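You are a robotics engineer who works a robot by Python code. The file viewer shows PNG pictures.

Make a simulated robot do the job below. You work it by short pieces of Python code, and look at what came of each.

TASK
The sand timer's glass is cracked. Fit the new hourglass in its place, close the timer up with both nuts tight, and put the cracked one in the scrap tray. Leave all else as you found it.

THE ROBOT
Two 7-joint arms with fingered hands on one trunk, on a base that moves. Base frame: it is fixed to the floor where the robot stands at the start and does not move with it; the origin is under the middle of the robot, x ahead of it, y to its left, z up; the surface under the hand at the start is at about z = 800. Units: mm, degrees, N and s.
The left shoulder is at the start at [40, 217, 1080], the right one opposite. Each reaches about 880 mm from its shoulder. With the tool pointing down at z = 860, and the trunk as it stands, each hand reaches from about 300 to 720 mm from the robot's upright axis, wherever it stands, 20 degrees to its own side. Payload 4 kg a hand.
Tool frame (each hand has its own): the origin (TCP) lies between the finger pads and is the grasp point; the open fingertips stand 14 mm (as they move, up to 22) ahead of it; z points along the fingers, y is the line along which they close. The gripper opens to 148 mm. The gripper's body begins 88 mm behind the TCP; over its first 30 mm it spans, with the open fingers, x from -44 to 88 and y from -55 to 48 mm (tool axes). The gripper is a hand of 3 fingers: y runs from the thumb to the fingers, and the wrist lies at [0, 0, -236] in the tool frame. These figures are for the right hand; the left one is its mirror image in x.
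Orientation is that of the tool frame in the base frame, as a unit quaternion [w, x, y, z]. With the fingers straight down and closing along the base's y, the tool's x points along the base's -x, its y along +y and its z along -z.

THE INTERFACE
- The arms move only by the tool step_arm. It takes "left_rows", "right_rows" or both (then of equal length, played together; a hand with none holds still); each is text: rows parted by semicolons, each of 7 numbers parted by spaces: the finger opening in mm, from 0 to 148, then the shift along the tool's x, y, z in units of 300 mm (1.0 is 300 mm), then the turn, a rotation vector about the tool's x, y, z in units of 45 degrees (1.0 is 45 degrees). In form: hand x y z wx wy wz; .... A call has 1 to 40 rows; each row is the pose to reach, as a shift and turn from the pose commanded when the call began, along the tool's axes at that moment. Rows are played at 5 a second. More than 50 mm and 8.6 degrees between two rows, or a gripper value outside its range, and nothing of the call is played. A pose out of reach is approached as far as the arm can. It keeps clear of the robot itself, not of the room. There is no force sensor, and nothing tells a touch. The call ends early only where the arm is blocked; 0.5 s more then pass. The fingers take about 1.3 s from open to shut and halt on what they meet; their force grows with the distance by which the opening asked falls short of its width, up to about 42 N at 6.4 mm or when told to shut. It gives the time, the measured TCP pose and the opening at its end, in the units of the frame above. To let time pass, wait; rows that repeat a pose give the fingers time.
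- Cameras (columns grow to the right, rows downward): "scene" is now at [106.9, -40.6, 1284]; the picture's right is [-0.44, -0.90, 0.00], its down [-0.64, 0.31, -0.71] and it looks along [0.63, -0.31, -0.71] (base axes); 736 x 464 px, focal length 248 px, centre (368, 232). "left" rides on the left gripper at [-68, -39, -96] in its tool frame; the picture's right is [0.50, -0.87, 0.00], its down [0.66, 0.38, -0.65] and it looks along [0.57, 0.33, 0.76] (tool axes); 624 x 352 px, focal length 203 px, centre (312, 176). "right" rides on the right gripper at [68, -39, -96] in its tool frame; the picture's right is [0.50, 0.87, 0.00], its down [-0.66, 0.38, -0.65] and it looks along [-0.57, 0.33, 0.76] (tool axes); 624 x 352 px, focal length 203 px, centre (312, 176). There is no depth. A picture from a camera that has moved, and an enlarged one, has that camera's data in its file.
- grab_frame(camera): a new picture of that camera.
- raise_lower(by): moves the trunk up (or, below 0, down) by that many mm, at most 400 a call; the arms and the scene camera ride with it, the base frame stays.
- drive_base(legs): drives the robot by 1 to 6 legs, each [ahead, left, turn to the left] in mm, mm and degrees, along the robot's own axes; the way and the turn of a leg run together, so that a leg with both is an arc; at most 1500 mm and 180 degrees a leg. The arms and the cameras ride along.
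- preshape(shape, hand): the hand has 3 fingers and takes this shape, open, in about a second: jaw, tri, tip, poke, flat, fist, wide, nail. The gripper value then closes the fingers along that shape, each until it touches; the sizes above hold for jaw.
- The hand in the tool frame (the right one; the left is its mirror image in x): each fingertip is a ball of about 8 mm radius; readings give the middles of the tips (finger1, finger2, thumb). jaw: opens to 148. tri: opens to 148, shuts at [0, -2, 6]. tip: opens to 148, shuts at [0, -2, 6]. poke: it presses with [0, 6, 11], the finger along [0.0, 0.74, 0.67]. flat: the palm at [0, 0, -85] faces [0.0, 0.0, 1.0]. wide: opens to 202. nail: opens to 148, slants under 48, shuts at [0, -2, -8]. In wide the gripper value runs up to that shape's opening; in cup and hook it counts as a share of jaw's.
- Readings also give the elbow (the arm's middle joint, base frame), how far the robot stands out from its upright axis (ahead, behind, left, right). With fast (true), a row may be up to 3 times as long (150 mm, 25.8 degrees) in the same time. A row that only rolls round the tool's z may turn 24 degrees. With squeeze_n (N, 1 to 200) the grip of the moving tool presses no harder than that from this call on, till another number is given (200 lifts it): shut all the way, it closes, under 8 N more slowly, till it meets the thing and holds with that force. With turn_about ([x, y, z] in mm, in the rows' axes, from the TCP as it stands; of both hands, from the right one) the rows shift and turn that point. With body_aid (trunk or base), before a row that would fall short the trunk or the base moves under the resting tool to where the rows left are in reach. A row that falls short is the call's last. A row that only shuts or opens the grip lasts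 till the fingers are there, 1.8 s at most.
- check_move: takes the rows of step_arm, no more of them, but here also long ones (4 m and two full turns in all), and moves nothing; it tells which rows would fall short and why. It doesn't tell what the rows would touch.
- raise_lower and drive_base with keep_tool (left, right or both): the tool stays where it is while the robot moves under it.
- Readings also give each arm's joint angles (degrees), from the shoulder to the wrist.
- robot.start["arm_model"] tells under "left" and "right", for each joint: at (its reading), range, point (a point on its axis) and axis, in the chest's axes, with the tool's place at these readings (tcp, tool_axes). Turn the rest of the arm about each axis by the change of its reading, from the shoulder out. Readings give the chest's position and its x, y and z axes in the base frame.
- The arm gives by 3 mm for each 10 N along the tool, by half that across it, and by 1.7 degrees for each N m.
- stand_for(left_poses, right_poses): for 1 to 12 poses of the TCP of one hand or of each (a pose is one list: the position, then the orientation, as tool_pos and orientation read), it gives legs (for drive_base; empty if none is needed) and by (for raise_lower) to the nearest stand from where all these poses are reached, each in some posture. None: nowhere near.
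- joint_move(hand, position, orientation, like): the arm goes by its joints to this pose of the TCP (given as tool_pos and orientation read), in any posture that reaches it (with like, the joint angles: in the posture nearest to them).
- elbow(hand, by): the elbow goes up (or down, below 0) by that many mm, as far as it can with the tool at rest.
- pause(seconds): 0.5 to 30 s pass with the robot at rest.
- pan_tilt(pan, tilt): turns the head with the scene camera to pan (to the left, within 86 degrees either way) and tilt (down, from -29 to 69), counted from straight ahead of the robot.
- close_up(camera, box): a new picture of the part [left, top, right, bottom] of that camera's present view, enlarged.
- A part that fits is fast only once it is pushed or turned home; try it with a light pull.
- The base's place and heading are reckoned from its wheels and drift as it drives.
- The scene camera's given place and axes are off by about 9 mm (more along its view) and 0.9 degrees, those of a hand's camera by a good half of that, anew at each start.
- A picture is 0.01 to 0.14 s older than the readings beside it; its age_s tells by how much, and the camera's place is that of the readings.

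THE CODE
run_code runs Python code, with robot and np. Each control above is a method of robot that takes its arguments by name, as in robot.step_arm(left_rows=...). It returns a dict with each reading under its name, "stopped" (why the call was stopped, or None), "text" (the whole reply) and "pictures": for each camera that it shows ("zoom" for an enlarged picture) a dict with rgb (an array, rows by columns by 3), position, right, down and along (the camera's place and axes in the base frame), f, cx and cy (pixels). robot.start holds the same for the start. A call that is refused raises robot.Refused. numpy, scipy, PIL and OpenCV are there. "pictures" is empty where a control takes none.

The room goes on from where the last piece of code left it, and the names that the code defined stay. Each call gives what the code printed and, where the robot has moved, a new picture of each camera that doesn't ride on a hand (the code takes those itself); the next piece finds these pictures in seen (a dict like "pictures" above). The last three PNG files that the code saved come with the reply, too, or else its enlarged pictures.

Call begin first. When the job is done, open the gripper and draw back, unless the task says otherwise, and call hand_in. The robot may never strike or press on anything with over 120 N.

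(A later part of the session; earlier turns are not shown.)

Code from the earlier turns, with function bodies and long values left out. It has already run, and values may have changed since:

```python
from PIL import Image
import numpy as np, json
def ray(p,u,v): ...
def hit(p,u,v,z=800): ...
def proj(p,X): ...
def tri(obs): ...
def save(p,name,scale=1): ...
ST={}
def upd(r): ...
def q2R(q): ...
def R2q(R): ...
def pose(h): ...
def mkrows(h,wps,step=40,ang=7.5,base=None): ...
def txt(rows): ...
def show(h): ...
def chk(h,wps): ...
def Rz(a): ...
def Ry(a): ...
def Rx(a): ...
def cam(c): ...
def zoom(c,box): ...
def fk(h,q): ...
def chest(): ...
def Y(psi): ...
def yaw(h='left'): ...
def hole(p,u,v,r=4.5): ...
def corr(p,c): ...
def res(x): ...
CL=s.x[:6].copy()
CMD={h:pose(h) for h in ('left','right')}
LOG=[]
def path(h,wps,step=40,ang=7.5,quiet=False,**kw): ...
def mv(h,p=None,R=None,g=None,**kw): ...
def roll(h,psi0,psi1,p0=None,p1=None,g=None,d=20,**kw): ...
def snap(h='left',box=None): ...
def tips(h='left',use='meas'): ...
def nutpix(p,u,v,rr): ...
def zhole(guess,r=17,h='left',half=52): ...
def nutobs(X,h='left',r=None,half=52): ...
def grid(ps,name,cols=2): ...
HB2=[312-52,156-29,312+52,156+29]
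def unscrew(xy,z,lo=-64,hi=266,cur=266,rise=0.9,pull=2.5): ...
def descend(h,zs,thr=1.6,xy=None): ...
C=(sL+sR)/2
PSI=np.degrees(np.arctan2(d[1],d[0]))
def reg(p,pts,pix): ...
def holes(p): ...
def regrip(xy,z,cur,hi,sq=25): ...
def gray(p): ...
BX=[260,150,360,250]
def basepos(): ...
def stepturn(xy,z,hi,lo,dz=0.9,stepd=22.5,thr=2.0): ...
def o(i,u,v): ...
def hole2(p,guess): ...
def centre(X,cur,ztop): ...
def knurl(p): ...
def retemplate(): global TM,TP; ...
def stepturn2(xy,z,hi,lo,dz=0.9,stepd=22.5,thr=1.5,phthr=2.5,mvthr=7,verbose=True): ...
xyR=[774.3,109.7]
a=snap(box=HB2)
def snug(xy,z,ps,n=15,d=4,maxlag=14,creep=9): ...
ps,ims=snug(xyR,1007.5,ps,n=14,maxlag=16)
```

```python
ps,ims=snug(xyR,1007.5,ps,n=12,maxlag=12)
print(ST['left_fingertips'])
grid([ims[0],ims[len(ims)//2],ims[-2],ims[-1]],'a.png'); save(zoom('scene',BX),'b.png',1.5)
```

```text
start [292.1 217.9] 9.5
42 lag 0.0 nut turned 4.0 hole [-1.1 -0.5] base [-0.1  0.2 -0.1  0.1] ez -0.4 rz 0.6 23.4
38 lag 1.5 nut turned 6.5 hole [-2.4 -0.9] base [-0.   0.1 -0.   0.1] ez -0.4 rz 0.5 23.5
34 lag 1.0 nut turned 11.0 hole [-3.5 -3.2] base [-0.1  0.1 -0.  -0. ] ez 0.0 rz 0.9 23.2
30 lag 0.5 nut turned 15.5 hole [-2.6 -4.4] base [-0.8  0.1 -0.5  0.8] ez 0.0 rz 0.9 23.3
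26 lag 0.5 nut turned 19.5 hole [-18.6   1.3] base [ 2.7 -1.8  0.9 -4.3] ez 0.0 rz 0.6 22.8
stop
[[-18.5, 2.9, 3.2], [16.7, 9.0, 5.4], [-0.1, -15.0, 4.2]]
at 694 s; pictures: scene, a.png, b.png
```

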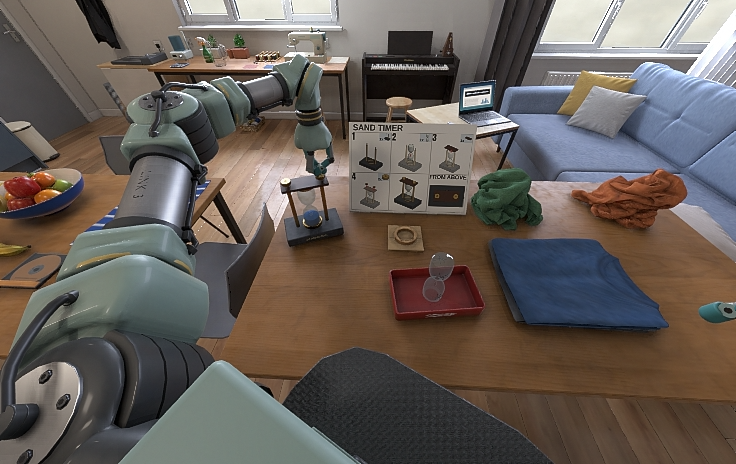

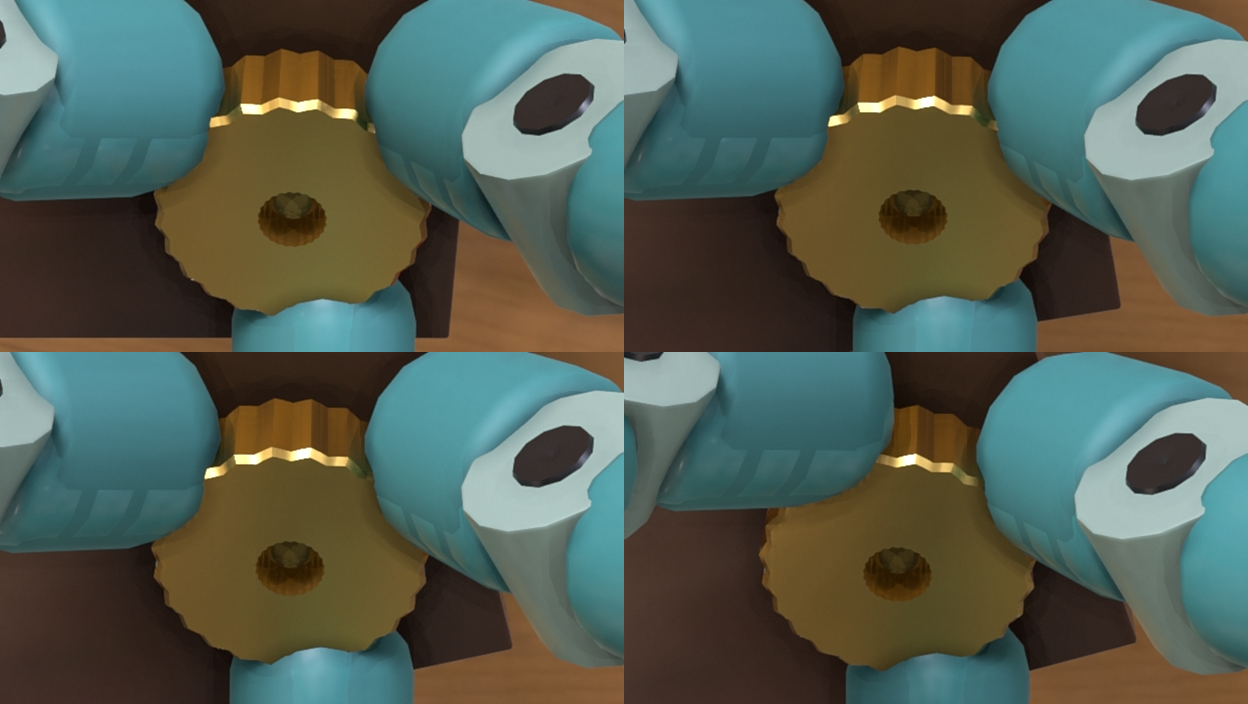

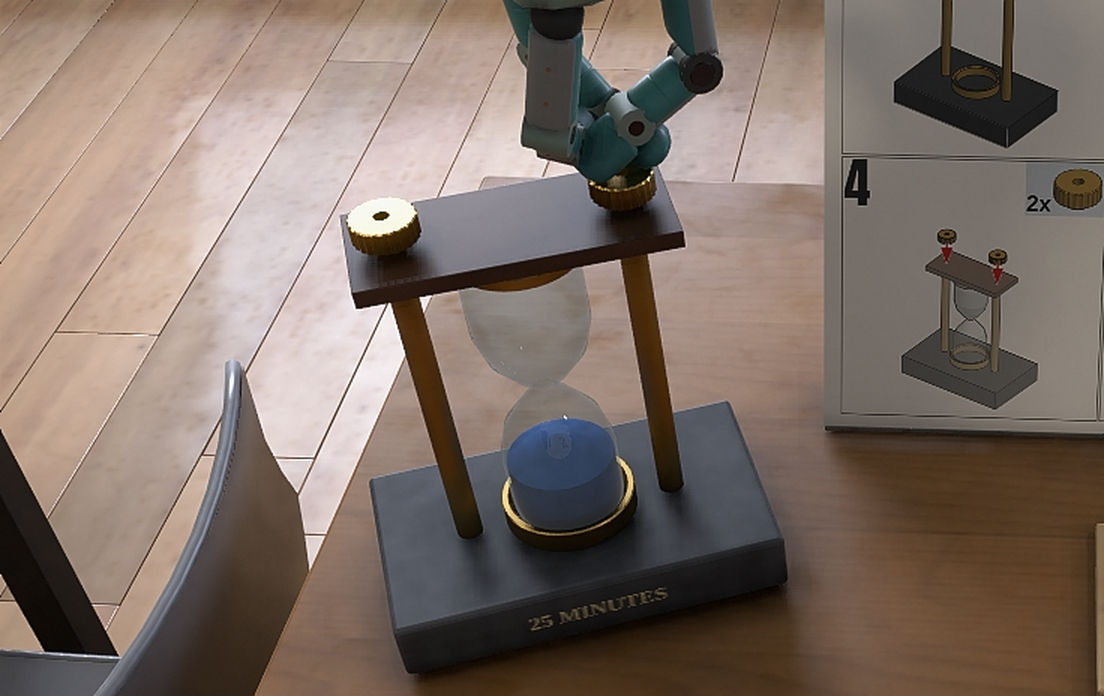

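```python
mv('left',[*xyR,1030],Y(ps),step=5)
mv('left',[*xyR,1045],Y(ps),g=50,step=8,quiet=True)
print('base',basepos()[0])
roll('left',ps,82,p1=[741.5,201,1045],d=8)
cL2,ims=centre([741.5,201],82,1007); print(cL2)
grid(ims,'a.png'); save(zoom('scene',BX),'b.png',1.5)
```

```text
left t 695.9 cmd [ 774.3  109.7 1030. ] err [-0.1 -0.8 -0.2] rerr [-0.   0.1 -0.1] yaw 25.9 grip 0.0 J7 -63.0
base [ 2.9 -1.7  0.9 -2.9]
left t 698.8 cmd [ 741.5  201.  1045. ] err [-1.2  0.8 -1.3] rerr [-0.3 -0.1 -0.2] yaw 81.8 grip 50.1 J7 -13.1
82 (np.float64(328.5), np.float64(160.5)) [ 744.5  200.8 1007. ] [ 741.2  200.  1018.5]
262 (np.float64(274.5), np.float64(180.5)) [ 743.9  199.3 1007. ] [ 739.8  201.4 1020.6]
[ 745.2  200.3 1006.5]
at 703 s; pictures: scene, a.png, b.png
```

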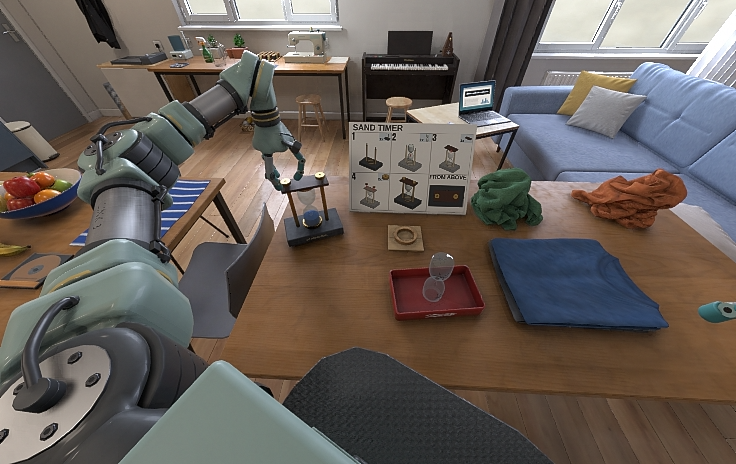

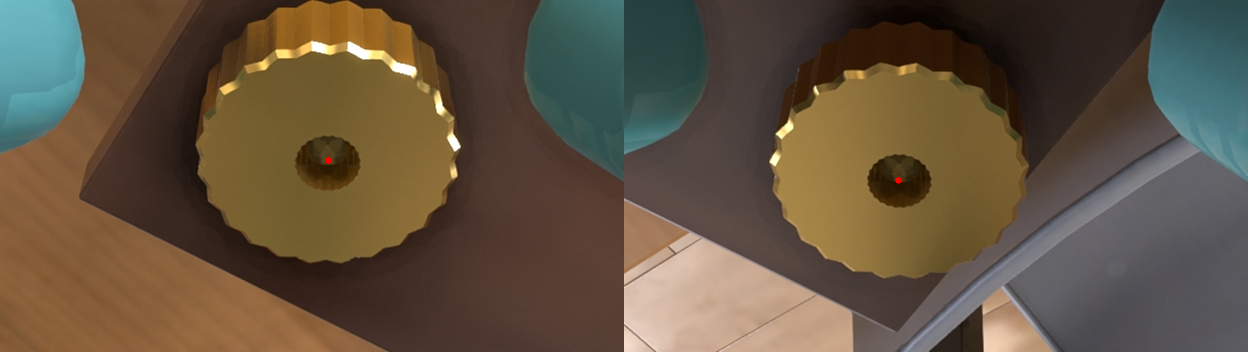

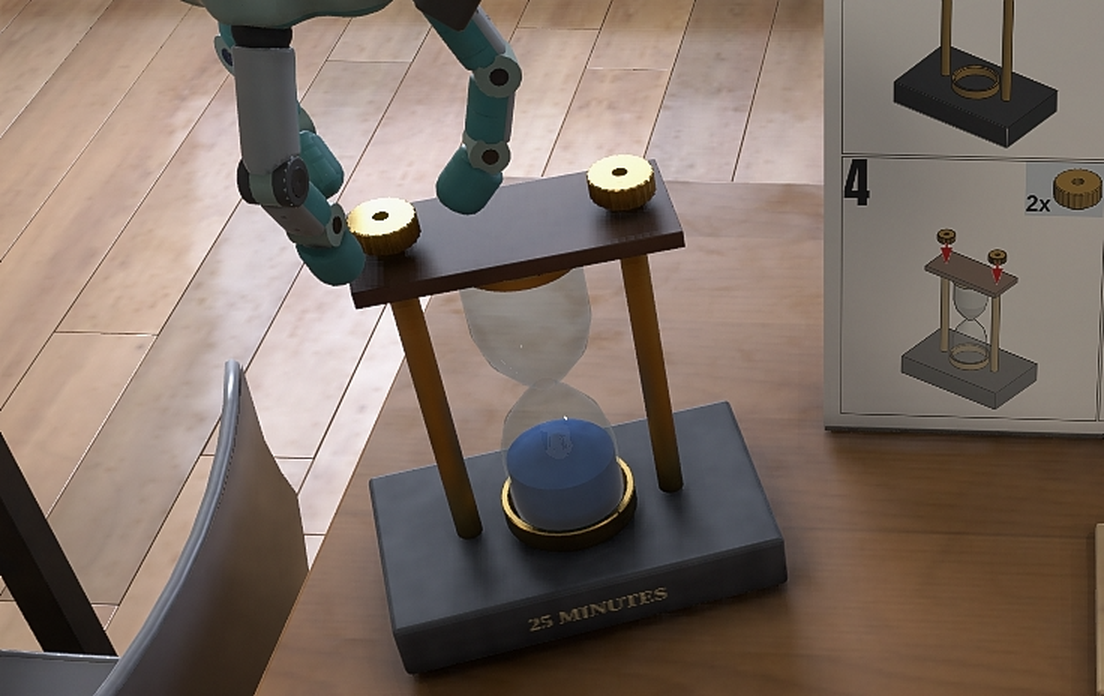

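```python
xyL=[745.0,200.3]
roll('left',262,110,d=18,quiet=True)
mv('left',[*xyL,1014],Y(110),g=42,step=4,quiet=True)
mv('left',[*xyL,1008.2],Y(110),step=3)
a=snap(box=HB2); print(knurl(a))
mv('left',g=0,squeeze_n=35); print(ST['left_fingertips'])
def snug2(xy,z,ps,n=15,d=4,maxlag=24,creep=4.5,turn=40,rzmax=0.85):
    b0,_=basepos(); p=snap(box=HB2); h0,ph0=knurl(p); ims=[p]; php=ph0; lag=0; ps0=ps; vmax=h0[1]
    print('start',h0,ph0)
    for i in range(n):
        mv('left',[*xy,z],Y(ps-d),quiet=True); ps-=d
        p=snap(box=HB2); h,ph=knurl(p); b,_=basepos(); ims.append(p); vmax=max(vmax,h[1])
        dph=(ph-php+9.5)%15-9.5; php=ph; lag-=dph
        print(ps,'lag %.1f'%lag,'nut turned %.1f'%(ps0-ps-lag),'hole',h-h0,'base',b-b0,'ez %.1f'%LOG[-1][2][2],'rz %.1f'%LOG[-1][3][2],ST['left_grip_width'])
        if vmax-h[1]>creep or abs(h[0]-h0[0])>10 or np.abs(b-b0).max()>1.5 or lag>maxlag or ps0-ps-lag>turn or LOG[-1][3][2]>rzmax: print('stop'); break
    mv('left',[*xy,z+0.5],Y(ps+6),g=42,quiet=True); ps+=6
    upd(robot.pause(seconds=0.7))
    ims.append(snap(box=HB2)); print(knurl(ims[-1]))
    return ps,ims
ps,ims=snug2(xyL,1007.5,110)
grid([a,ims[0],ims[-2],ims[-1]],'a.png'); save(zoom('scene',BX),'b.png',1.5)
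```

```text
left t 707.1 cmd [ 745.   200.3 1008.2] err [-1.2  0.3  0.3] rerr [-0.2 -0.  -0.3] yaw 109.7 grip 41.3 J7 16.8
(array([296.1, 200.4]), 6.0)
left t 708.1 cmd [ 745.   200.3 1008.2] err [-1.9  1.5  0.1] rerr [-0.1  0.1 -0.2] yaw 109.8 grip 29.8 J7 16.8
[[-18.1, 9.5, 6.4], [17.9, 9.6, 6.4], [0.1, -26.1, 5.7]]
start [300.6 197.8] 6.0
106 lag 4.5 nut turned -0.5 hole [ 5.6 15.2] base [-0.3  0.2 -0.1  0.1] ez -1.4 rz -0.2 29.5
102 lag 7.5 nut turned 0.5 hole [ 3.2 18.6] base [-0.2  0.2 -0.1  0.1] ez -1.4 rz 0.2 29.3
98 lag 11.0 nut turned 1.0 hole [ 4.2 19.8] base [-0.4  0.3 -0.1  0. ] ez -2.8 rz 0.4 29.3
94 lag 13.0 nut turned 3.0 hole [ 3.6 20.9] base [-0.3  0.2 -0.1  0. ] ez -2.8 rz 0.3 28.7
90 lag 18.5 nut turned 1.5 hole [-1.   7.8] base [-0.4  0.4 -0.1  0.2] ez -1.0 rz 0.2 28.8
stop
(array([231.6, 231.6]), 1.0)
at 715 s; pictures: scene, a.png, b.png
```

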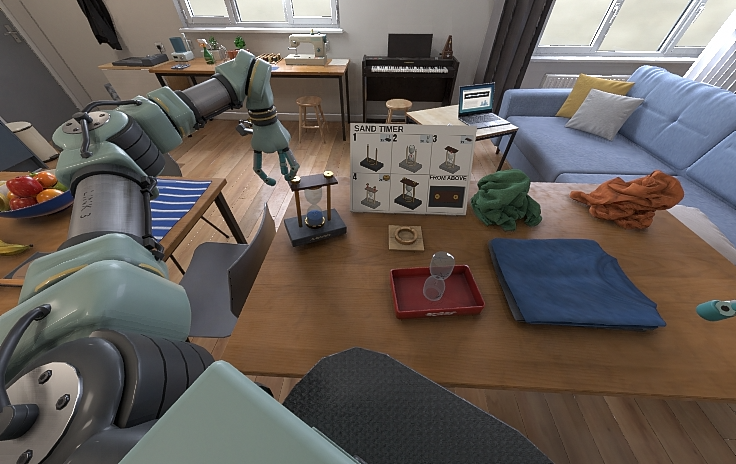

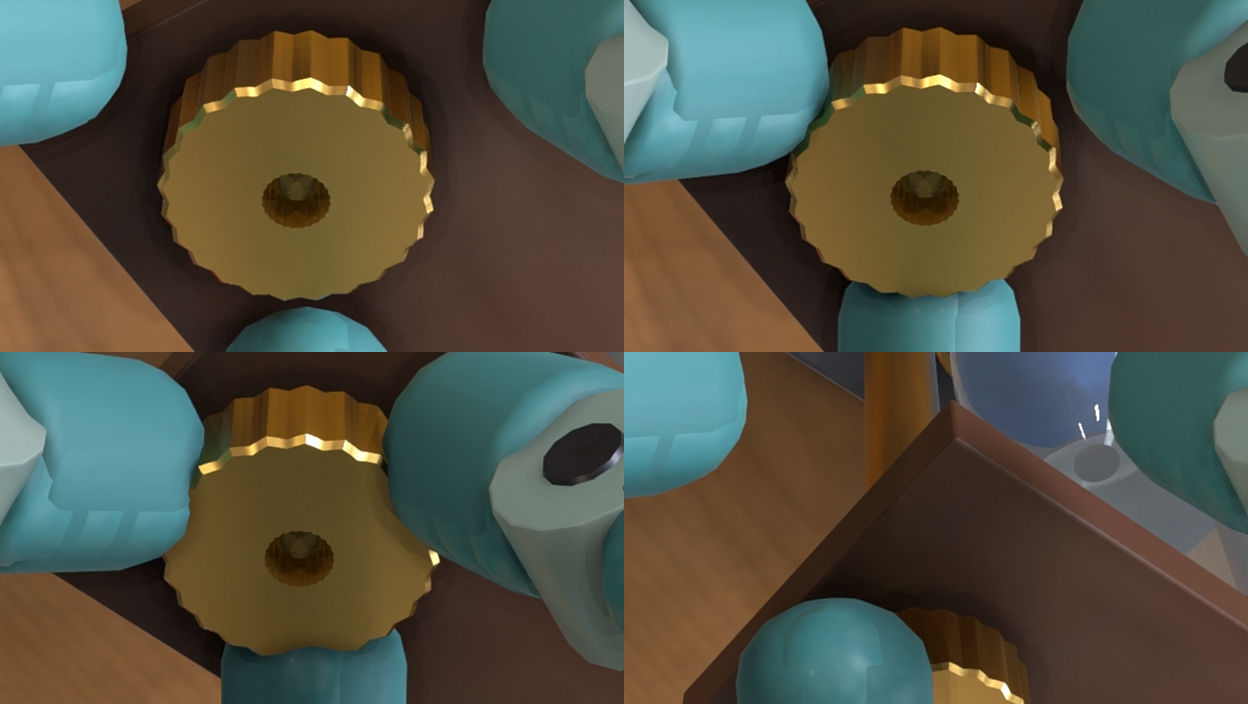

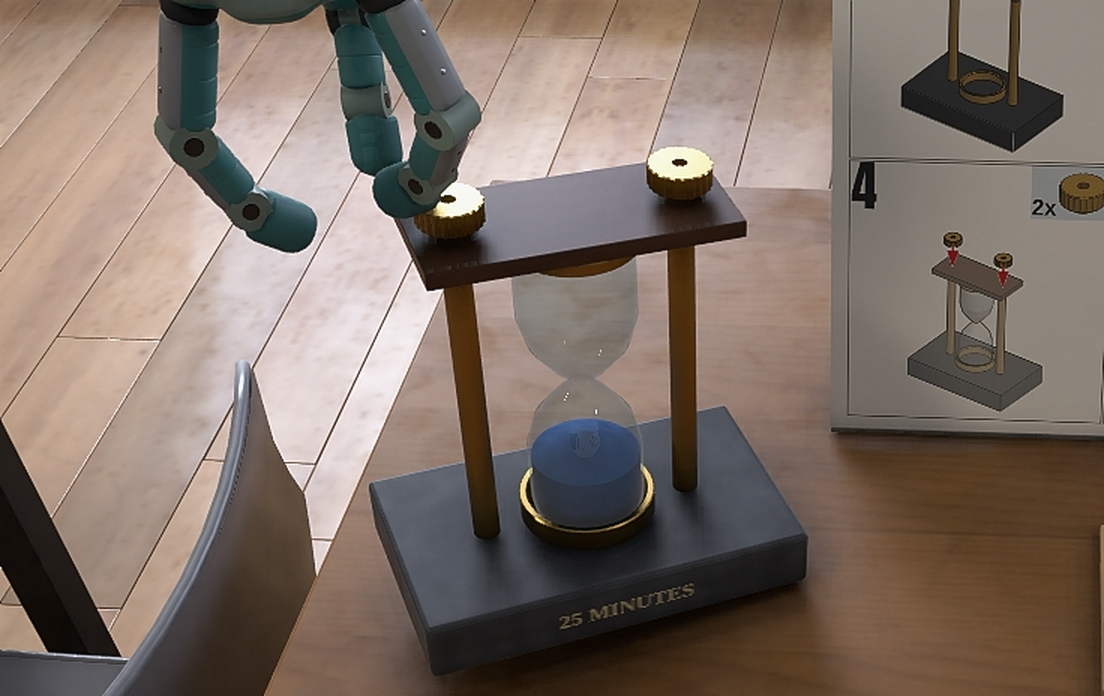

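```python
print(pose('left')[0]-CMD['left'][0],CMD['left'][0],ST['left_fingertips'],ST['left_grip_width'],ST['t'])
print(tips())
W0=snap(); save(W0,'a.png',1.7)
Rr=cam('right'); u,v=proj(Rr,[755,150,900]); print(u,v)
WR=zoom('right',[max(u-60,0),min(v-45,262),u+60,min(v+45,352)]); save(WR,'b.png',1.7)
WS=zoom('scene',[265,160,365,255]); save(WS,'c.png',1.6)
```

```text
[-2.   9.8  9.1] [ 745.   200.3 1008. ] [[-25.1, 14.0, 5.3], [7.1, 15.0, -1.9], [0.5, -28.6, 6.1]] 41.9 713.4
[[ 726.6  233.7 1011.5]
 [ 728.8  201.6 1018.9]
 [ 771.6  212.4 1011.3]]
492.95668568505914 258.9799610399922
at 715 s; pictures: a.png, b.png, c.png
```

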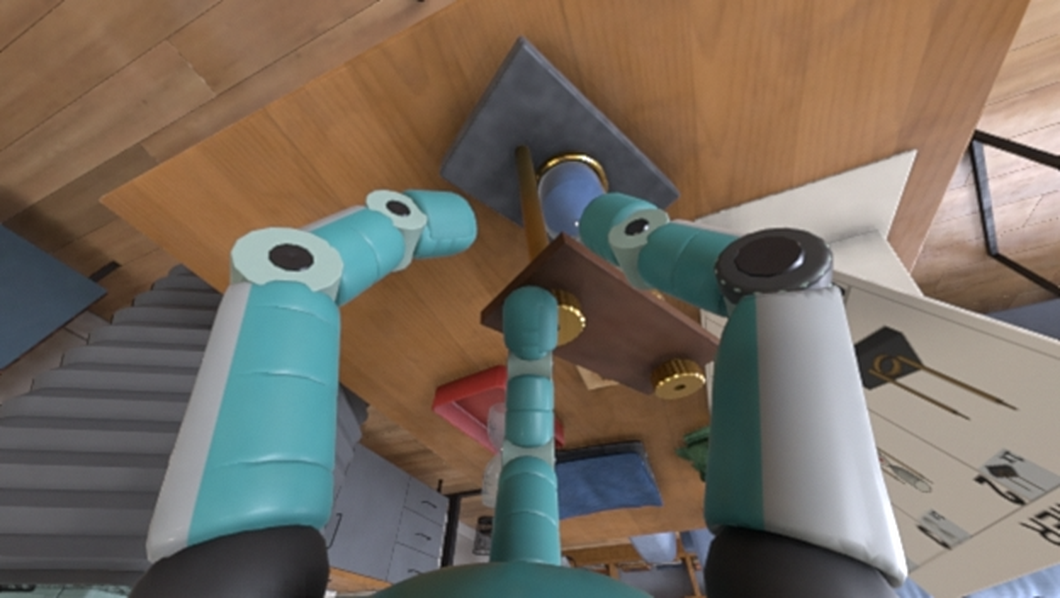

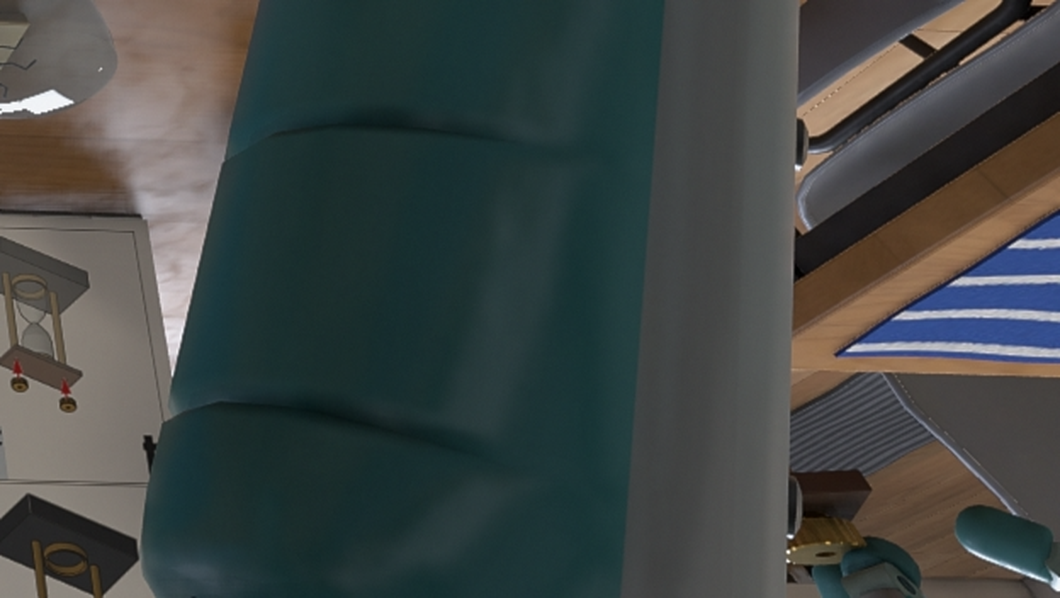

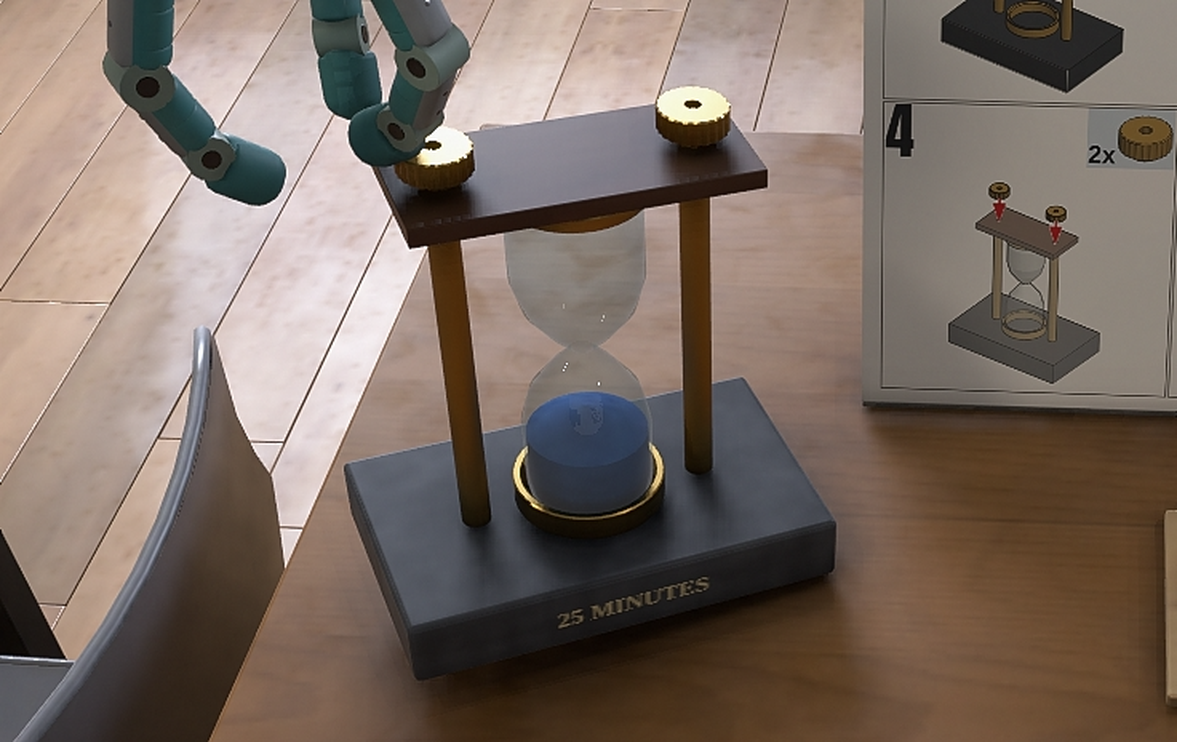

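```python
r=upd(robot.pause(seconds=0.5))
print(pose('left')[0]-CMD['left'][0],np.degrees((pose('left')[1]*CMD['left'][1].inv()).as_rotvec()),ST['left_fingertips'],ST['left_grip_width'],ST['t'])
print(tips())
W1=snap(); WS1=zoom('scene',[265,160,365,255])
print(W0['position'],W1['position'],np.abs(W0['rgb'].astype(float)-W1['rgb']).mean())
q=corr(W1,CL)
sq=corr(WS1,np.r_[0,0,0,0.71,0.08,0])
print('nutR',tri([(q,683/1.7,386/1.7),(sq,692/1.6,104/1.6)]))
print('plateFL',tri([(q,481/1.7,323/1.7),(sq,409/1.6,229/1.6)]))
print('plateBL',tri([(q,562/1.7,243/1.7),(sq,372/1.6,163/1.6)]))
print('baseFL',tri([(q,442/1.7,174/1.7),(sq,412/1.6,648/1.6)]))
print('baseBL',tri([(q,523/1.7,38/1.7),(sq,345/1.6,465/1.6)]))
print('baseBR',tri([(q,679/1.7,193/1.7),(sq,743/1.6,379/1.6)]))
print('postLfoot',tri([(q,523/1.7,152/1.7),(sq,477/1.6,518/1.6)]))
save(snap(box=[262,130,392,230]),'a.png',1.5)
save(zoom('scene',[268,165,320,200]),'b.png',1.3)
```

```text
[-4.2  8.3 15.3] [-1.4 -0.5 -0.2] [[-25.1, 14.0, 5.3], [13.3, 6.9, -2.6], [0.5, -28.6, 6.1]] 42.7 715.3
[[ 724.4  232.  1017.3]
 [ 735.3  194.7 1026.2]
 [ 769.4  210.9 1017.4]]
[ 771.   283.1 1117.3] [ 771.1  283.2 1117.3] 6.206671583624709
nutR (array([ 781.2,   92.8, 1009.2]), [np.float64(2.1), np.float64(2.1)])
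plateFL (array([ 702.4,  179.5, 1005.6]), [np.float64(0.7), np.float64(0.7)])
plateBL (array([ 751.5,  204. , 1001.1]), [np.float64(2.0), np.float64(2.0)])
baseFL (array([660.9, 202.2, 842.9]), [np.float64(1.5), np.float64(1.5)])
baseBL (array([759.2, 253.9, 847.7]), [np.float64(0.8), np.float64(0.8)])
baseBR (array([837.9,  97.2, 832. ]), [np.float64(0.4), np.float64(0.4)])
postLfoot (array([729.1, 191.5, 847. ]), [np.float64(0.5), np.float64(0.5)])
at 715 s; pictures: scene, a.png, b.png
```

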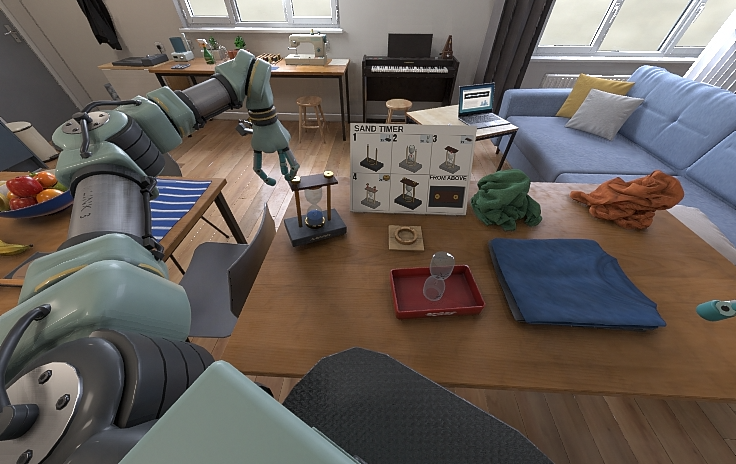

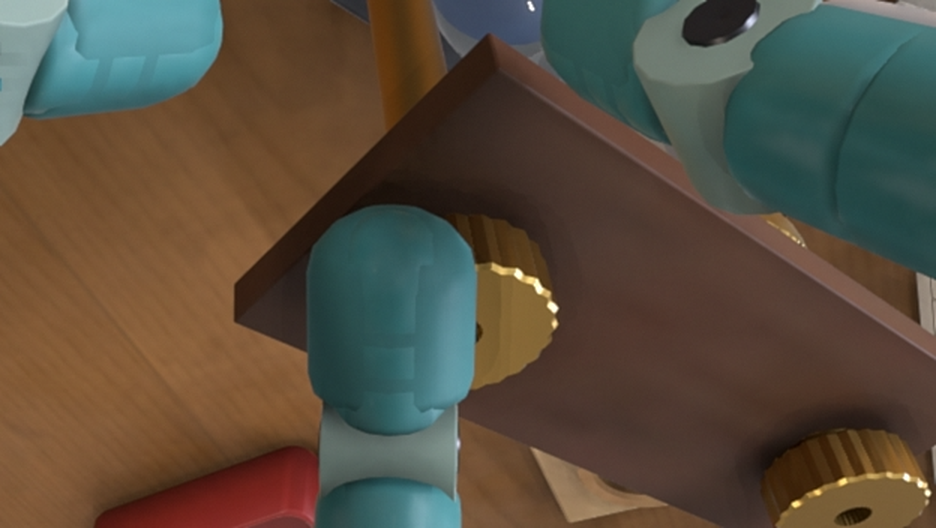

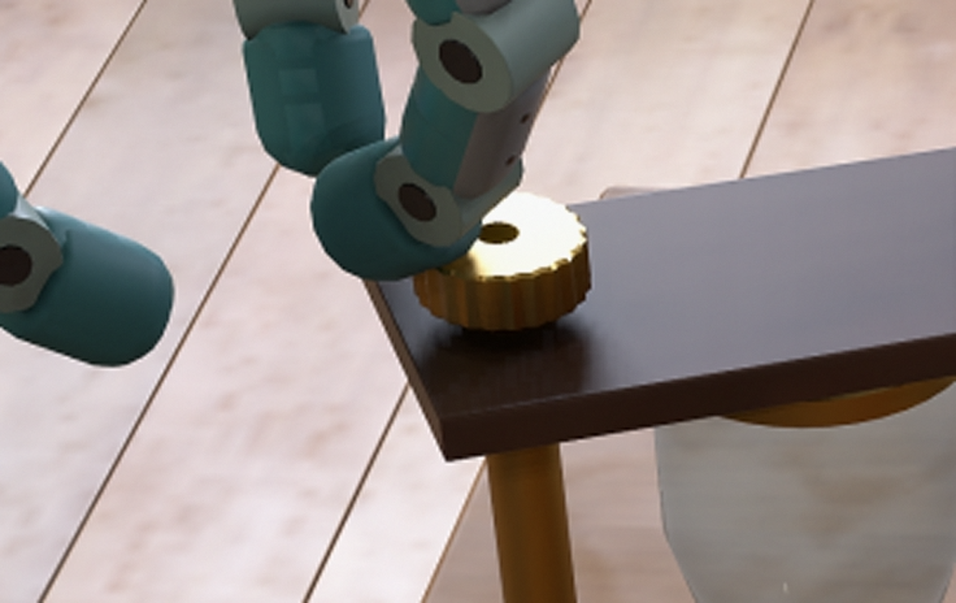

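```python
uu=np.array([-0.45,0.89,0]); p0,R0=CMD['left'][0].copy(),CMD['left'][1]
sc=[]
for i in range(1,9):
    mv('left',p0+uu*2.0*i,R0,quiet=True); e=LOG[-1][2]
    print(i,'err along u %.1f'%(e@uu),'err',e,'finger2',ST['left_fingertips'][1])
    if i%2==0: sc.append(zoom('scene',[265,160,365,255])['rgb'][:,150:600])
    if e@uu<1.0 or e[2]<3: break
sc.append(zoom('scene',[265,160,365,255])['rgb'][:,150:600])
grid(sc[-3:],'a.png',cols=3); save(snap(),'b.png',1.4)
```

```text
1 err along u 9.9 err [-3.1  9.5 16.3] finger2 [15.5, 7.7, -0.8]
2 err along u 9.1 err [-3.1  8.6 13.9] finger2 [15.1, 8.6, -1.1]
3 err along u 8.9 err [-2.5  8.8 11.8] finger2 [15.1, 8.6, -1.1]
4 err along u 9.8 err [-3.3  9.4 12.8] finger2 [15.1, 8.6, -1.1]
5 err along u 8.4 err [-2.3  8.3 11.7] finger2 [16.4, 9.0, -1.4]
6 err along u 8.2 err [-1.1  8.6 10.7] finger2 [16.5, 9.3, 0.2]
7 err along u 8.3 err [-1.7  8.4 11.1] finger2 [16.5, 9.3, 0.2]
8 err along u 8.1 err [0.5 9.4 9.8] finger2 [17.4, 9.9, 0.1]
at 721 s; pictures: scene, a.png, b.png
```

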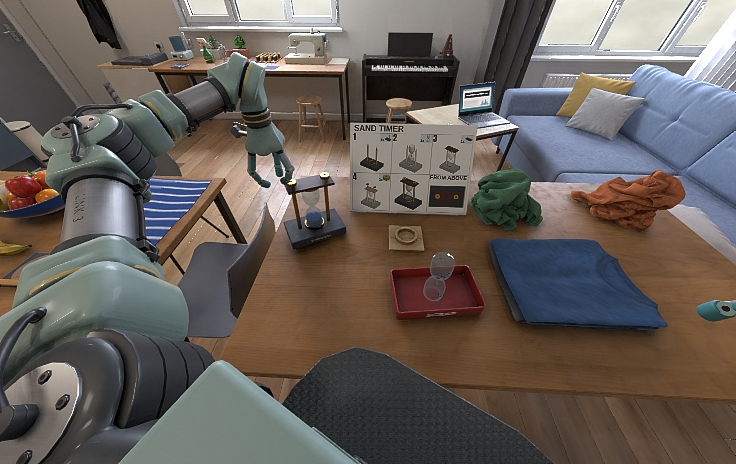

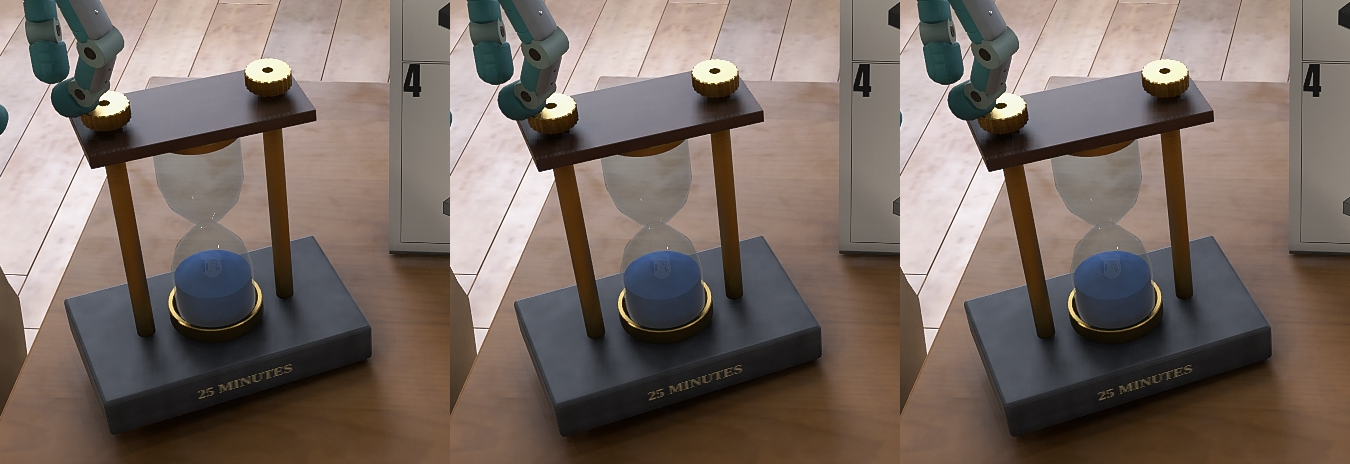

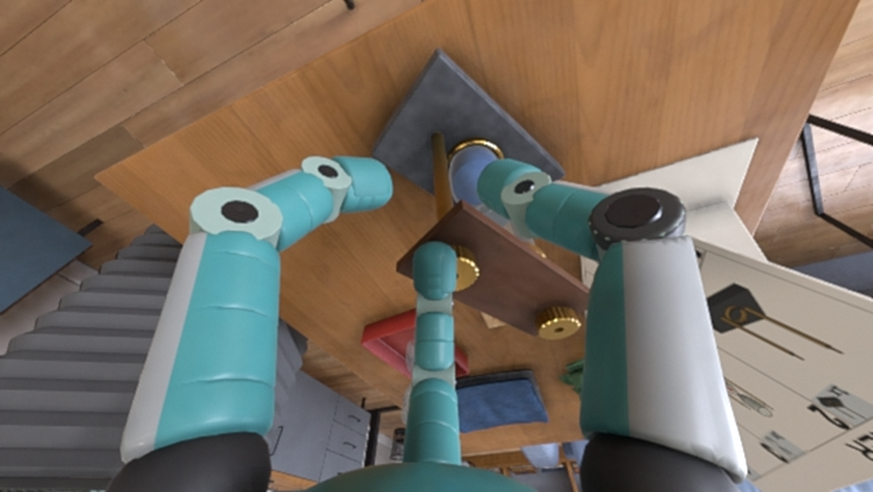

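```python
sc=[]
for i in range(9,25):
    mv('left',p0+uu*2.0*i+[0.25*(i-8),0,0],R0,quiet=True); e=LOG[-1][2]
    print(i,'err along u %.1f'%(e@uu),'err',e,'finger2',ST['left_fingertips'][1])
    sc.append(zoom('scene',[265,160,365,255])['rgb'][:,130:580])
    if e@uu<2.0 or e[2]<1.5: break
grid([sc[0],sc[len(sc)//2],sc[-1]],'a.png',cols=3); save(snap(),'b.png',1.4)
```

```text
9 err along u 6.4 err [-0.1  7.1  9.2] finger2 [17.9, 10.0, -0.2]
10 err along u 7.2 err [0.  8.1 7.8] finger2 [18.3, 11.1, 1.4]
11 err along u 9.6 err [-1.1 10.2  8.1] finger2 [18.3, 11.1, 1.4]
12 err along u 7.9 err [-0.8  8.4  6.7] finger2 [19.5, 11.1, 2.5]
13 err along u 7.8 err [0.4 9.  7.5] finger2 [20.9, 12.3, 2.0]
14 err along u 8.0 err [-1.5  8.3  7.1] finger2 [21.8, 13.0, 3.1]
15 err along u 8.0 err [-1.4  8.3  6. ] finger2 [24.1, 14.2, 4.2]
16 err along u 7.9 err [-2.   7.8  6.6] finger2 [23.8, 13.8, 4.1]
17 err along u 6.1 err [-1.2  6.2  6.9] finger2 [24.8, 13.6, 4.0]
18 err along u 5.4 err [-0.9  5.6  6.6] finger2 [26.4, 14.7, 5.4]
19 err along u 4.9 err [-0.1  5.4  7.3] finger2 [26.8, 12.6, 6.5]
20 err along u 3.3 err [0.2 3.8 7.2] finger2 [26.8, 12.6, 6.5]
21 err along u 1.4 err [1.2 2.2 7.2] finger2 [28.6, 13.9, 5.8]
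at 730 s; pictures: scene, a.png, b.png
```

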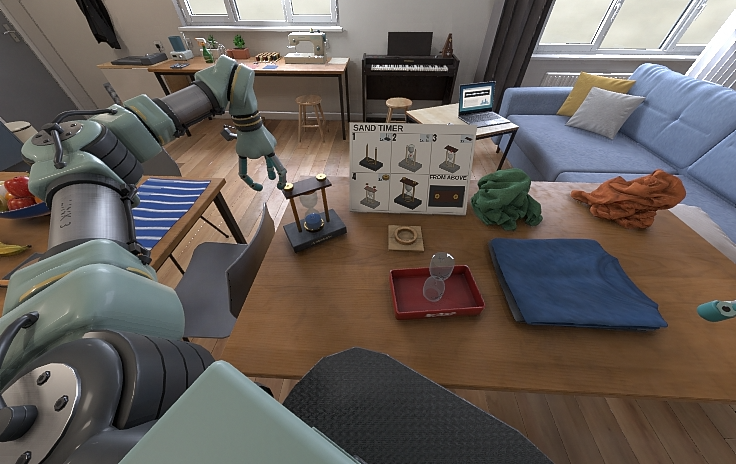

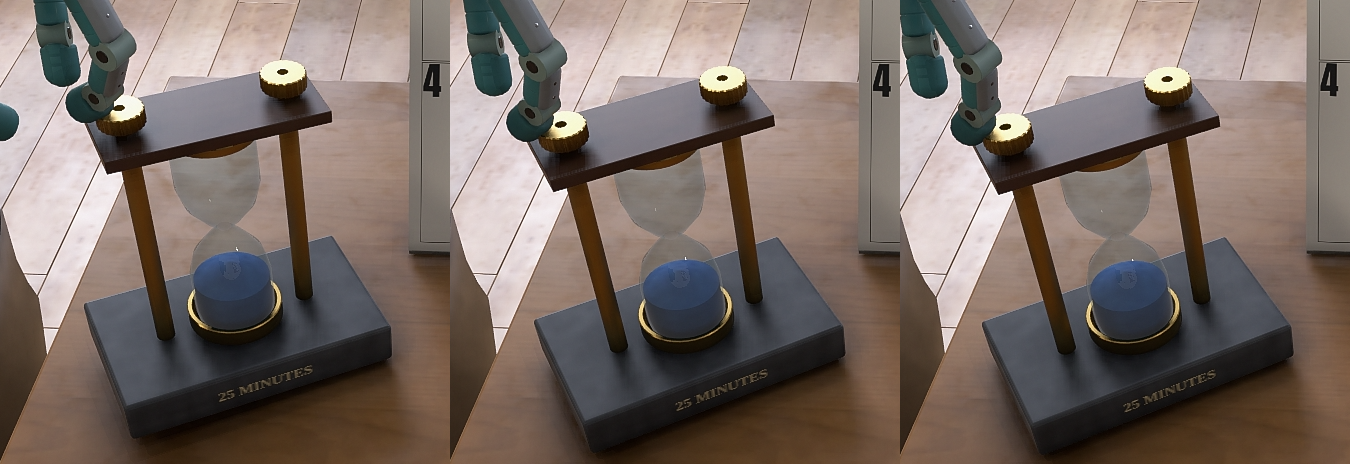

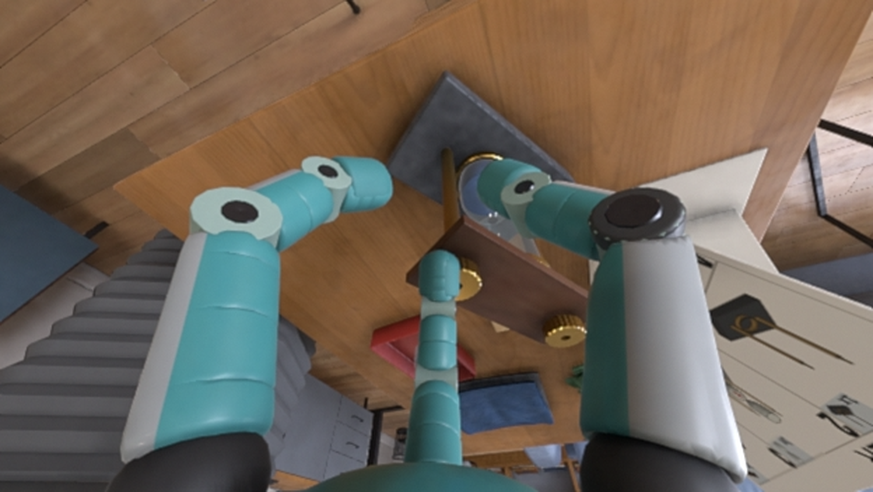

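```python
p1=CMD['left'][0].copy()
mv('left',p1+[0,0,9],R0,step=2)
mv('left',p1+[0,0,50],R0,step=8)
mv('left',[750,150,1060],Y(102),g=90)
V=[None,snap(),None]
roll('left',102,12,d=15); V[0]=snap()
roll('left',12,192,d=15); V[2]=snap()
grid([np.array(Image.fromarray(v['rgb'][0:220,200:420]).resize((440,440),Image.LANCZOS)) for v in V],'a.png',cols=3)
save(zoom('scene',[265,160,365,258]),'b.png',1.6)
```

```text
left t 731.6 cmd [ 729.4  237.7 1017. ] err [1.4 3.3 0.1] rerr [ 0.  -0.5 -0.1] yaw 95.9 grip 43.0 J7 -0.5
left t 733.2 cmd [ 729.4  237.7 1058. ] err [ 1.2  1.  -1.1] rerr [-0.1 -0.2 -0.2] yaw 95.8 grip 43.0 J7 -5.6
left t 734.4 cmd [ 750.  150. 1060.] err [-1.1 -0.4 -0.6] rerr [ 0.2  0.  -0.1] yaw 101.9 grip 89.3 J7 8.0
left t 736.1 cmd [ 750.  150. 1060.] err [-1.6  0.  -0.6] rerr [ 0.1 -0.1 -0.3] yaw 11.7 grip 89.3 J7 -78.6
left t 738.9 cmd [ 750.  150. 1060.] err [-1.8 -1.  -2. ] rerr [ 0.1  0.  -0.3] yaw -168.3 grip 89.3 J7 93.3
at 739 s; pictures: scene, a.png, b.png
```

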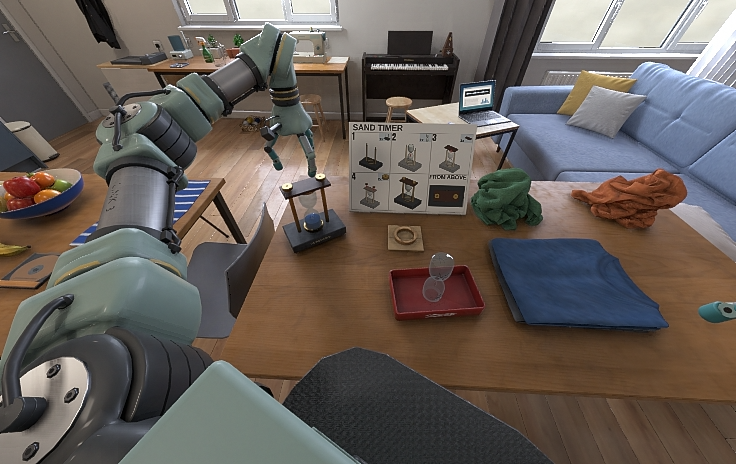

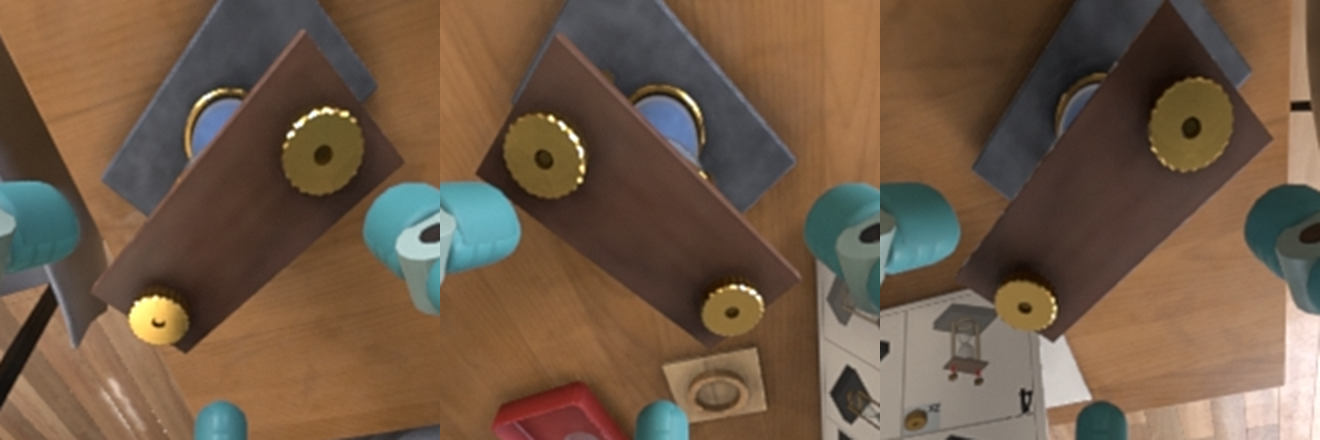

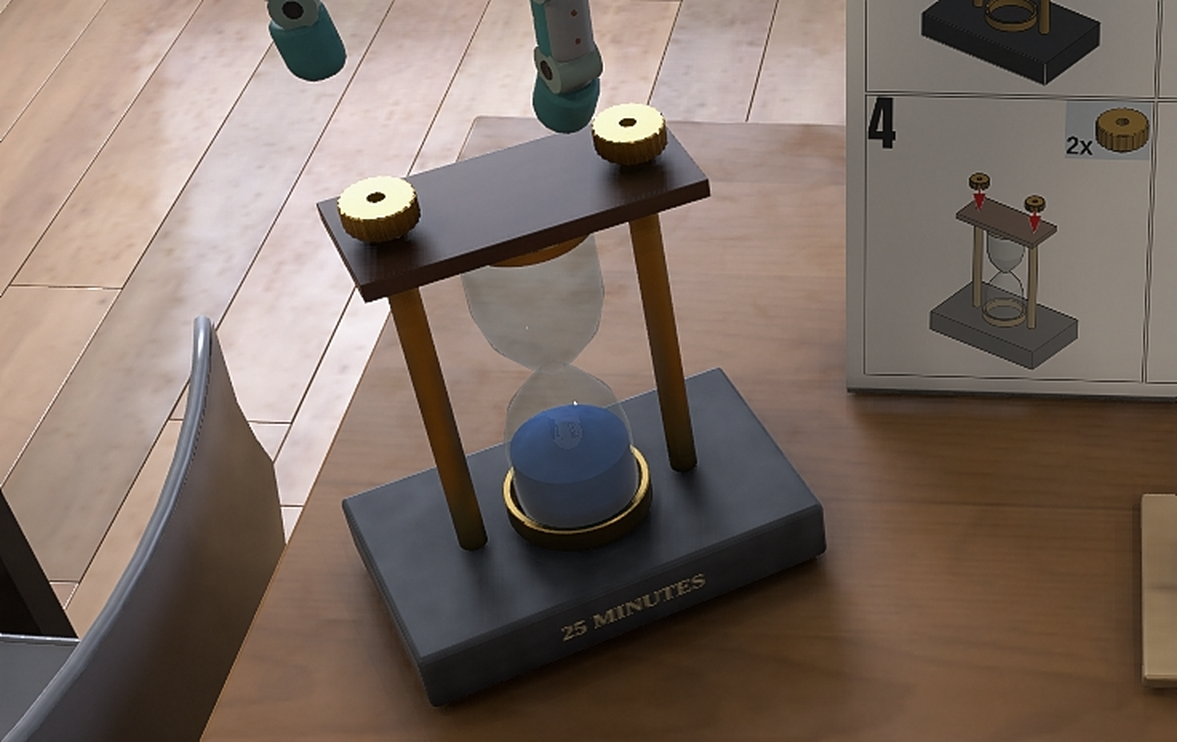

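```python
Q=[corr(v,CL) for v in V]
XL,e=tri([o(0,158.5,322),o(1,544,158.5),o(2,1191,127)]); print(XL,e)
XR,e=tri([o(0,323,155),o(1,732,312),o(2,1025,307)]); print(XR,e)
d=XL-XR; print(np.degrees(np.arctan2(d[1],d[0]))-PSI,np.linalg.norm(d),(XL+XR)[:2]/2-C)
print('baseBL',tri([o(0,102,180),o(1,440+110,-30)]), hit(Q[0],*o(0,102,180)[1:],833))
print('baseBR',hit(Q[1],*o(1,796,160)[1:],833),hit(Q[0],*o(0,376,88)[1:],833))
print('baseFL',hit(Q[1],*o(1,511,100)[1:],833))
print('baseFR',hit(Q[2],*o(2,972,167)[1:],833),'BL',hit(Q[2],*o(2,1251,73)[1:],833))
```

```text
[ 719.8  190.5 1006.2] [np.float64(0.4), np.float64(0.4), np.float64(0.6)]
[ 768.7  107.3 1006.5] [np.float64(0.4), np.float64(0.1), np.float64(0.5)]
17.66175284178999 96.56222565776031 [-9.4  1.3]
baseBL (array([728.8, 249.2, 837.4]), [np.float64(16.6), np.float64(16.6)]) [744.8 251.5 833. ]
baseBR [835.4  99.7 833. ] [741.7  46.  833. ]
baseFL [654.1 198.4 833. ]
baseFR [742.5  47.  833. ] BL [746.8 252.7 833. ]
at 739 s; pictures: none, as the robot has not moved
```

```python
mv('left',[*XL[:2]+[0.8,0],1050],Y(192),g=50,quiet=True)
cL2,ims=centre(XL[:2]+[0.8,0],192,1006.7); print(cL2)
xyL=list(cL2[:2])
roll('left',262,130,p1=[*xyL,1019],d=8,quiet=True)
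mv('left',[*xyL,1013],Y(130),g=40,step=4,quiet=True)
mv('left',[*xyL,1009.3],Y(130),step=3)
a=snap(box=HB2); print(knurl(a))
ZB,G0=retemplate(); save(ZB,'b.png')
grid(ims+[a],'a.png')
```

```text
82 (np.float64(309.5), np.float64(176.5)) [ 720.7  191.2 1006.7] [ 720.1  190.1 1018.3]
262 (np.float64(302.5), np.float64(177.5)) [ 721.4  189.2 1006.7] [ 719.7  190.1 1017.5]
[ 721.8  190.7 1007.8]
left t 751.4 cmd [ 721.8  190.7 1009.3] err [-0.9  0.1 -0.2] rerr [-0.1  0.2  0. ] yaw 130.0 grip 38.9 J7 39.8
(array([290.3, 194.5]), 1.5)
at 751 s; pictures: scene, b.png, a.png
```

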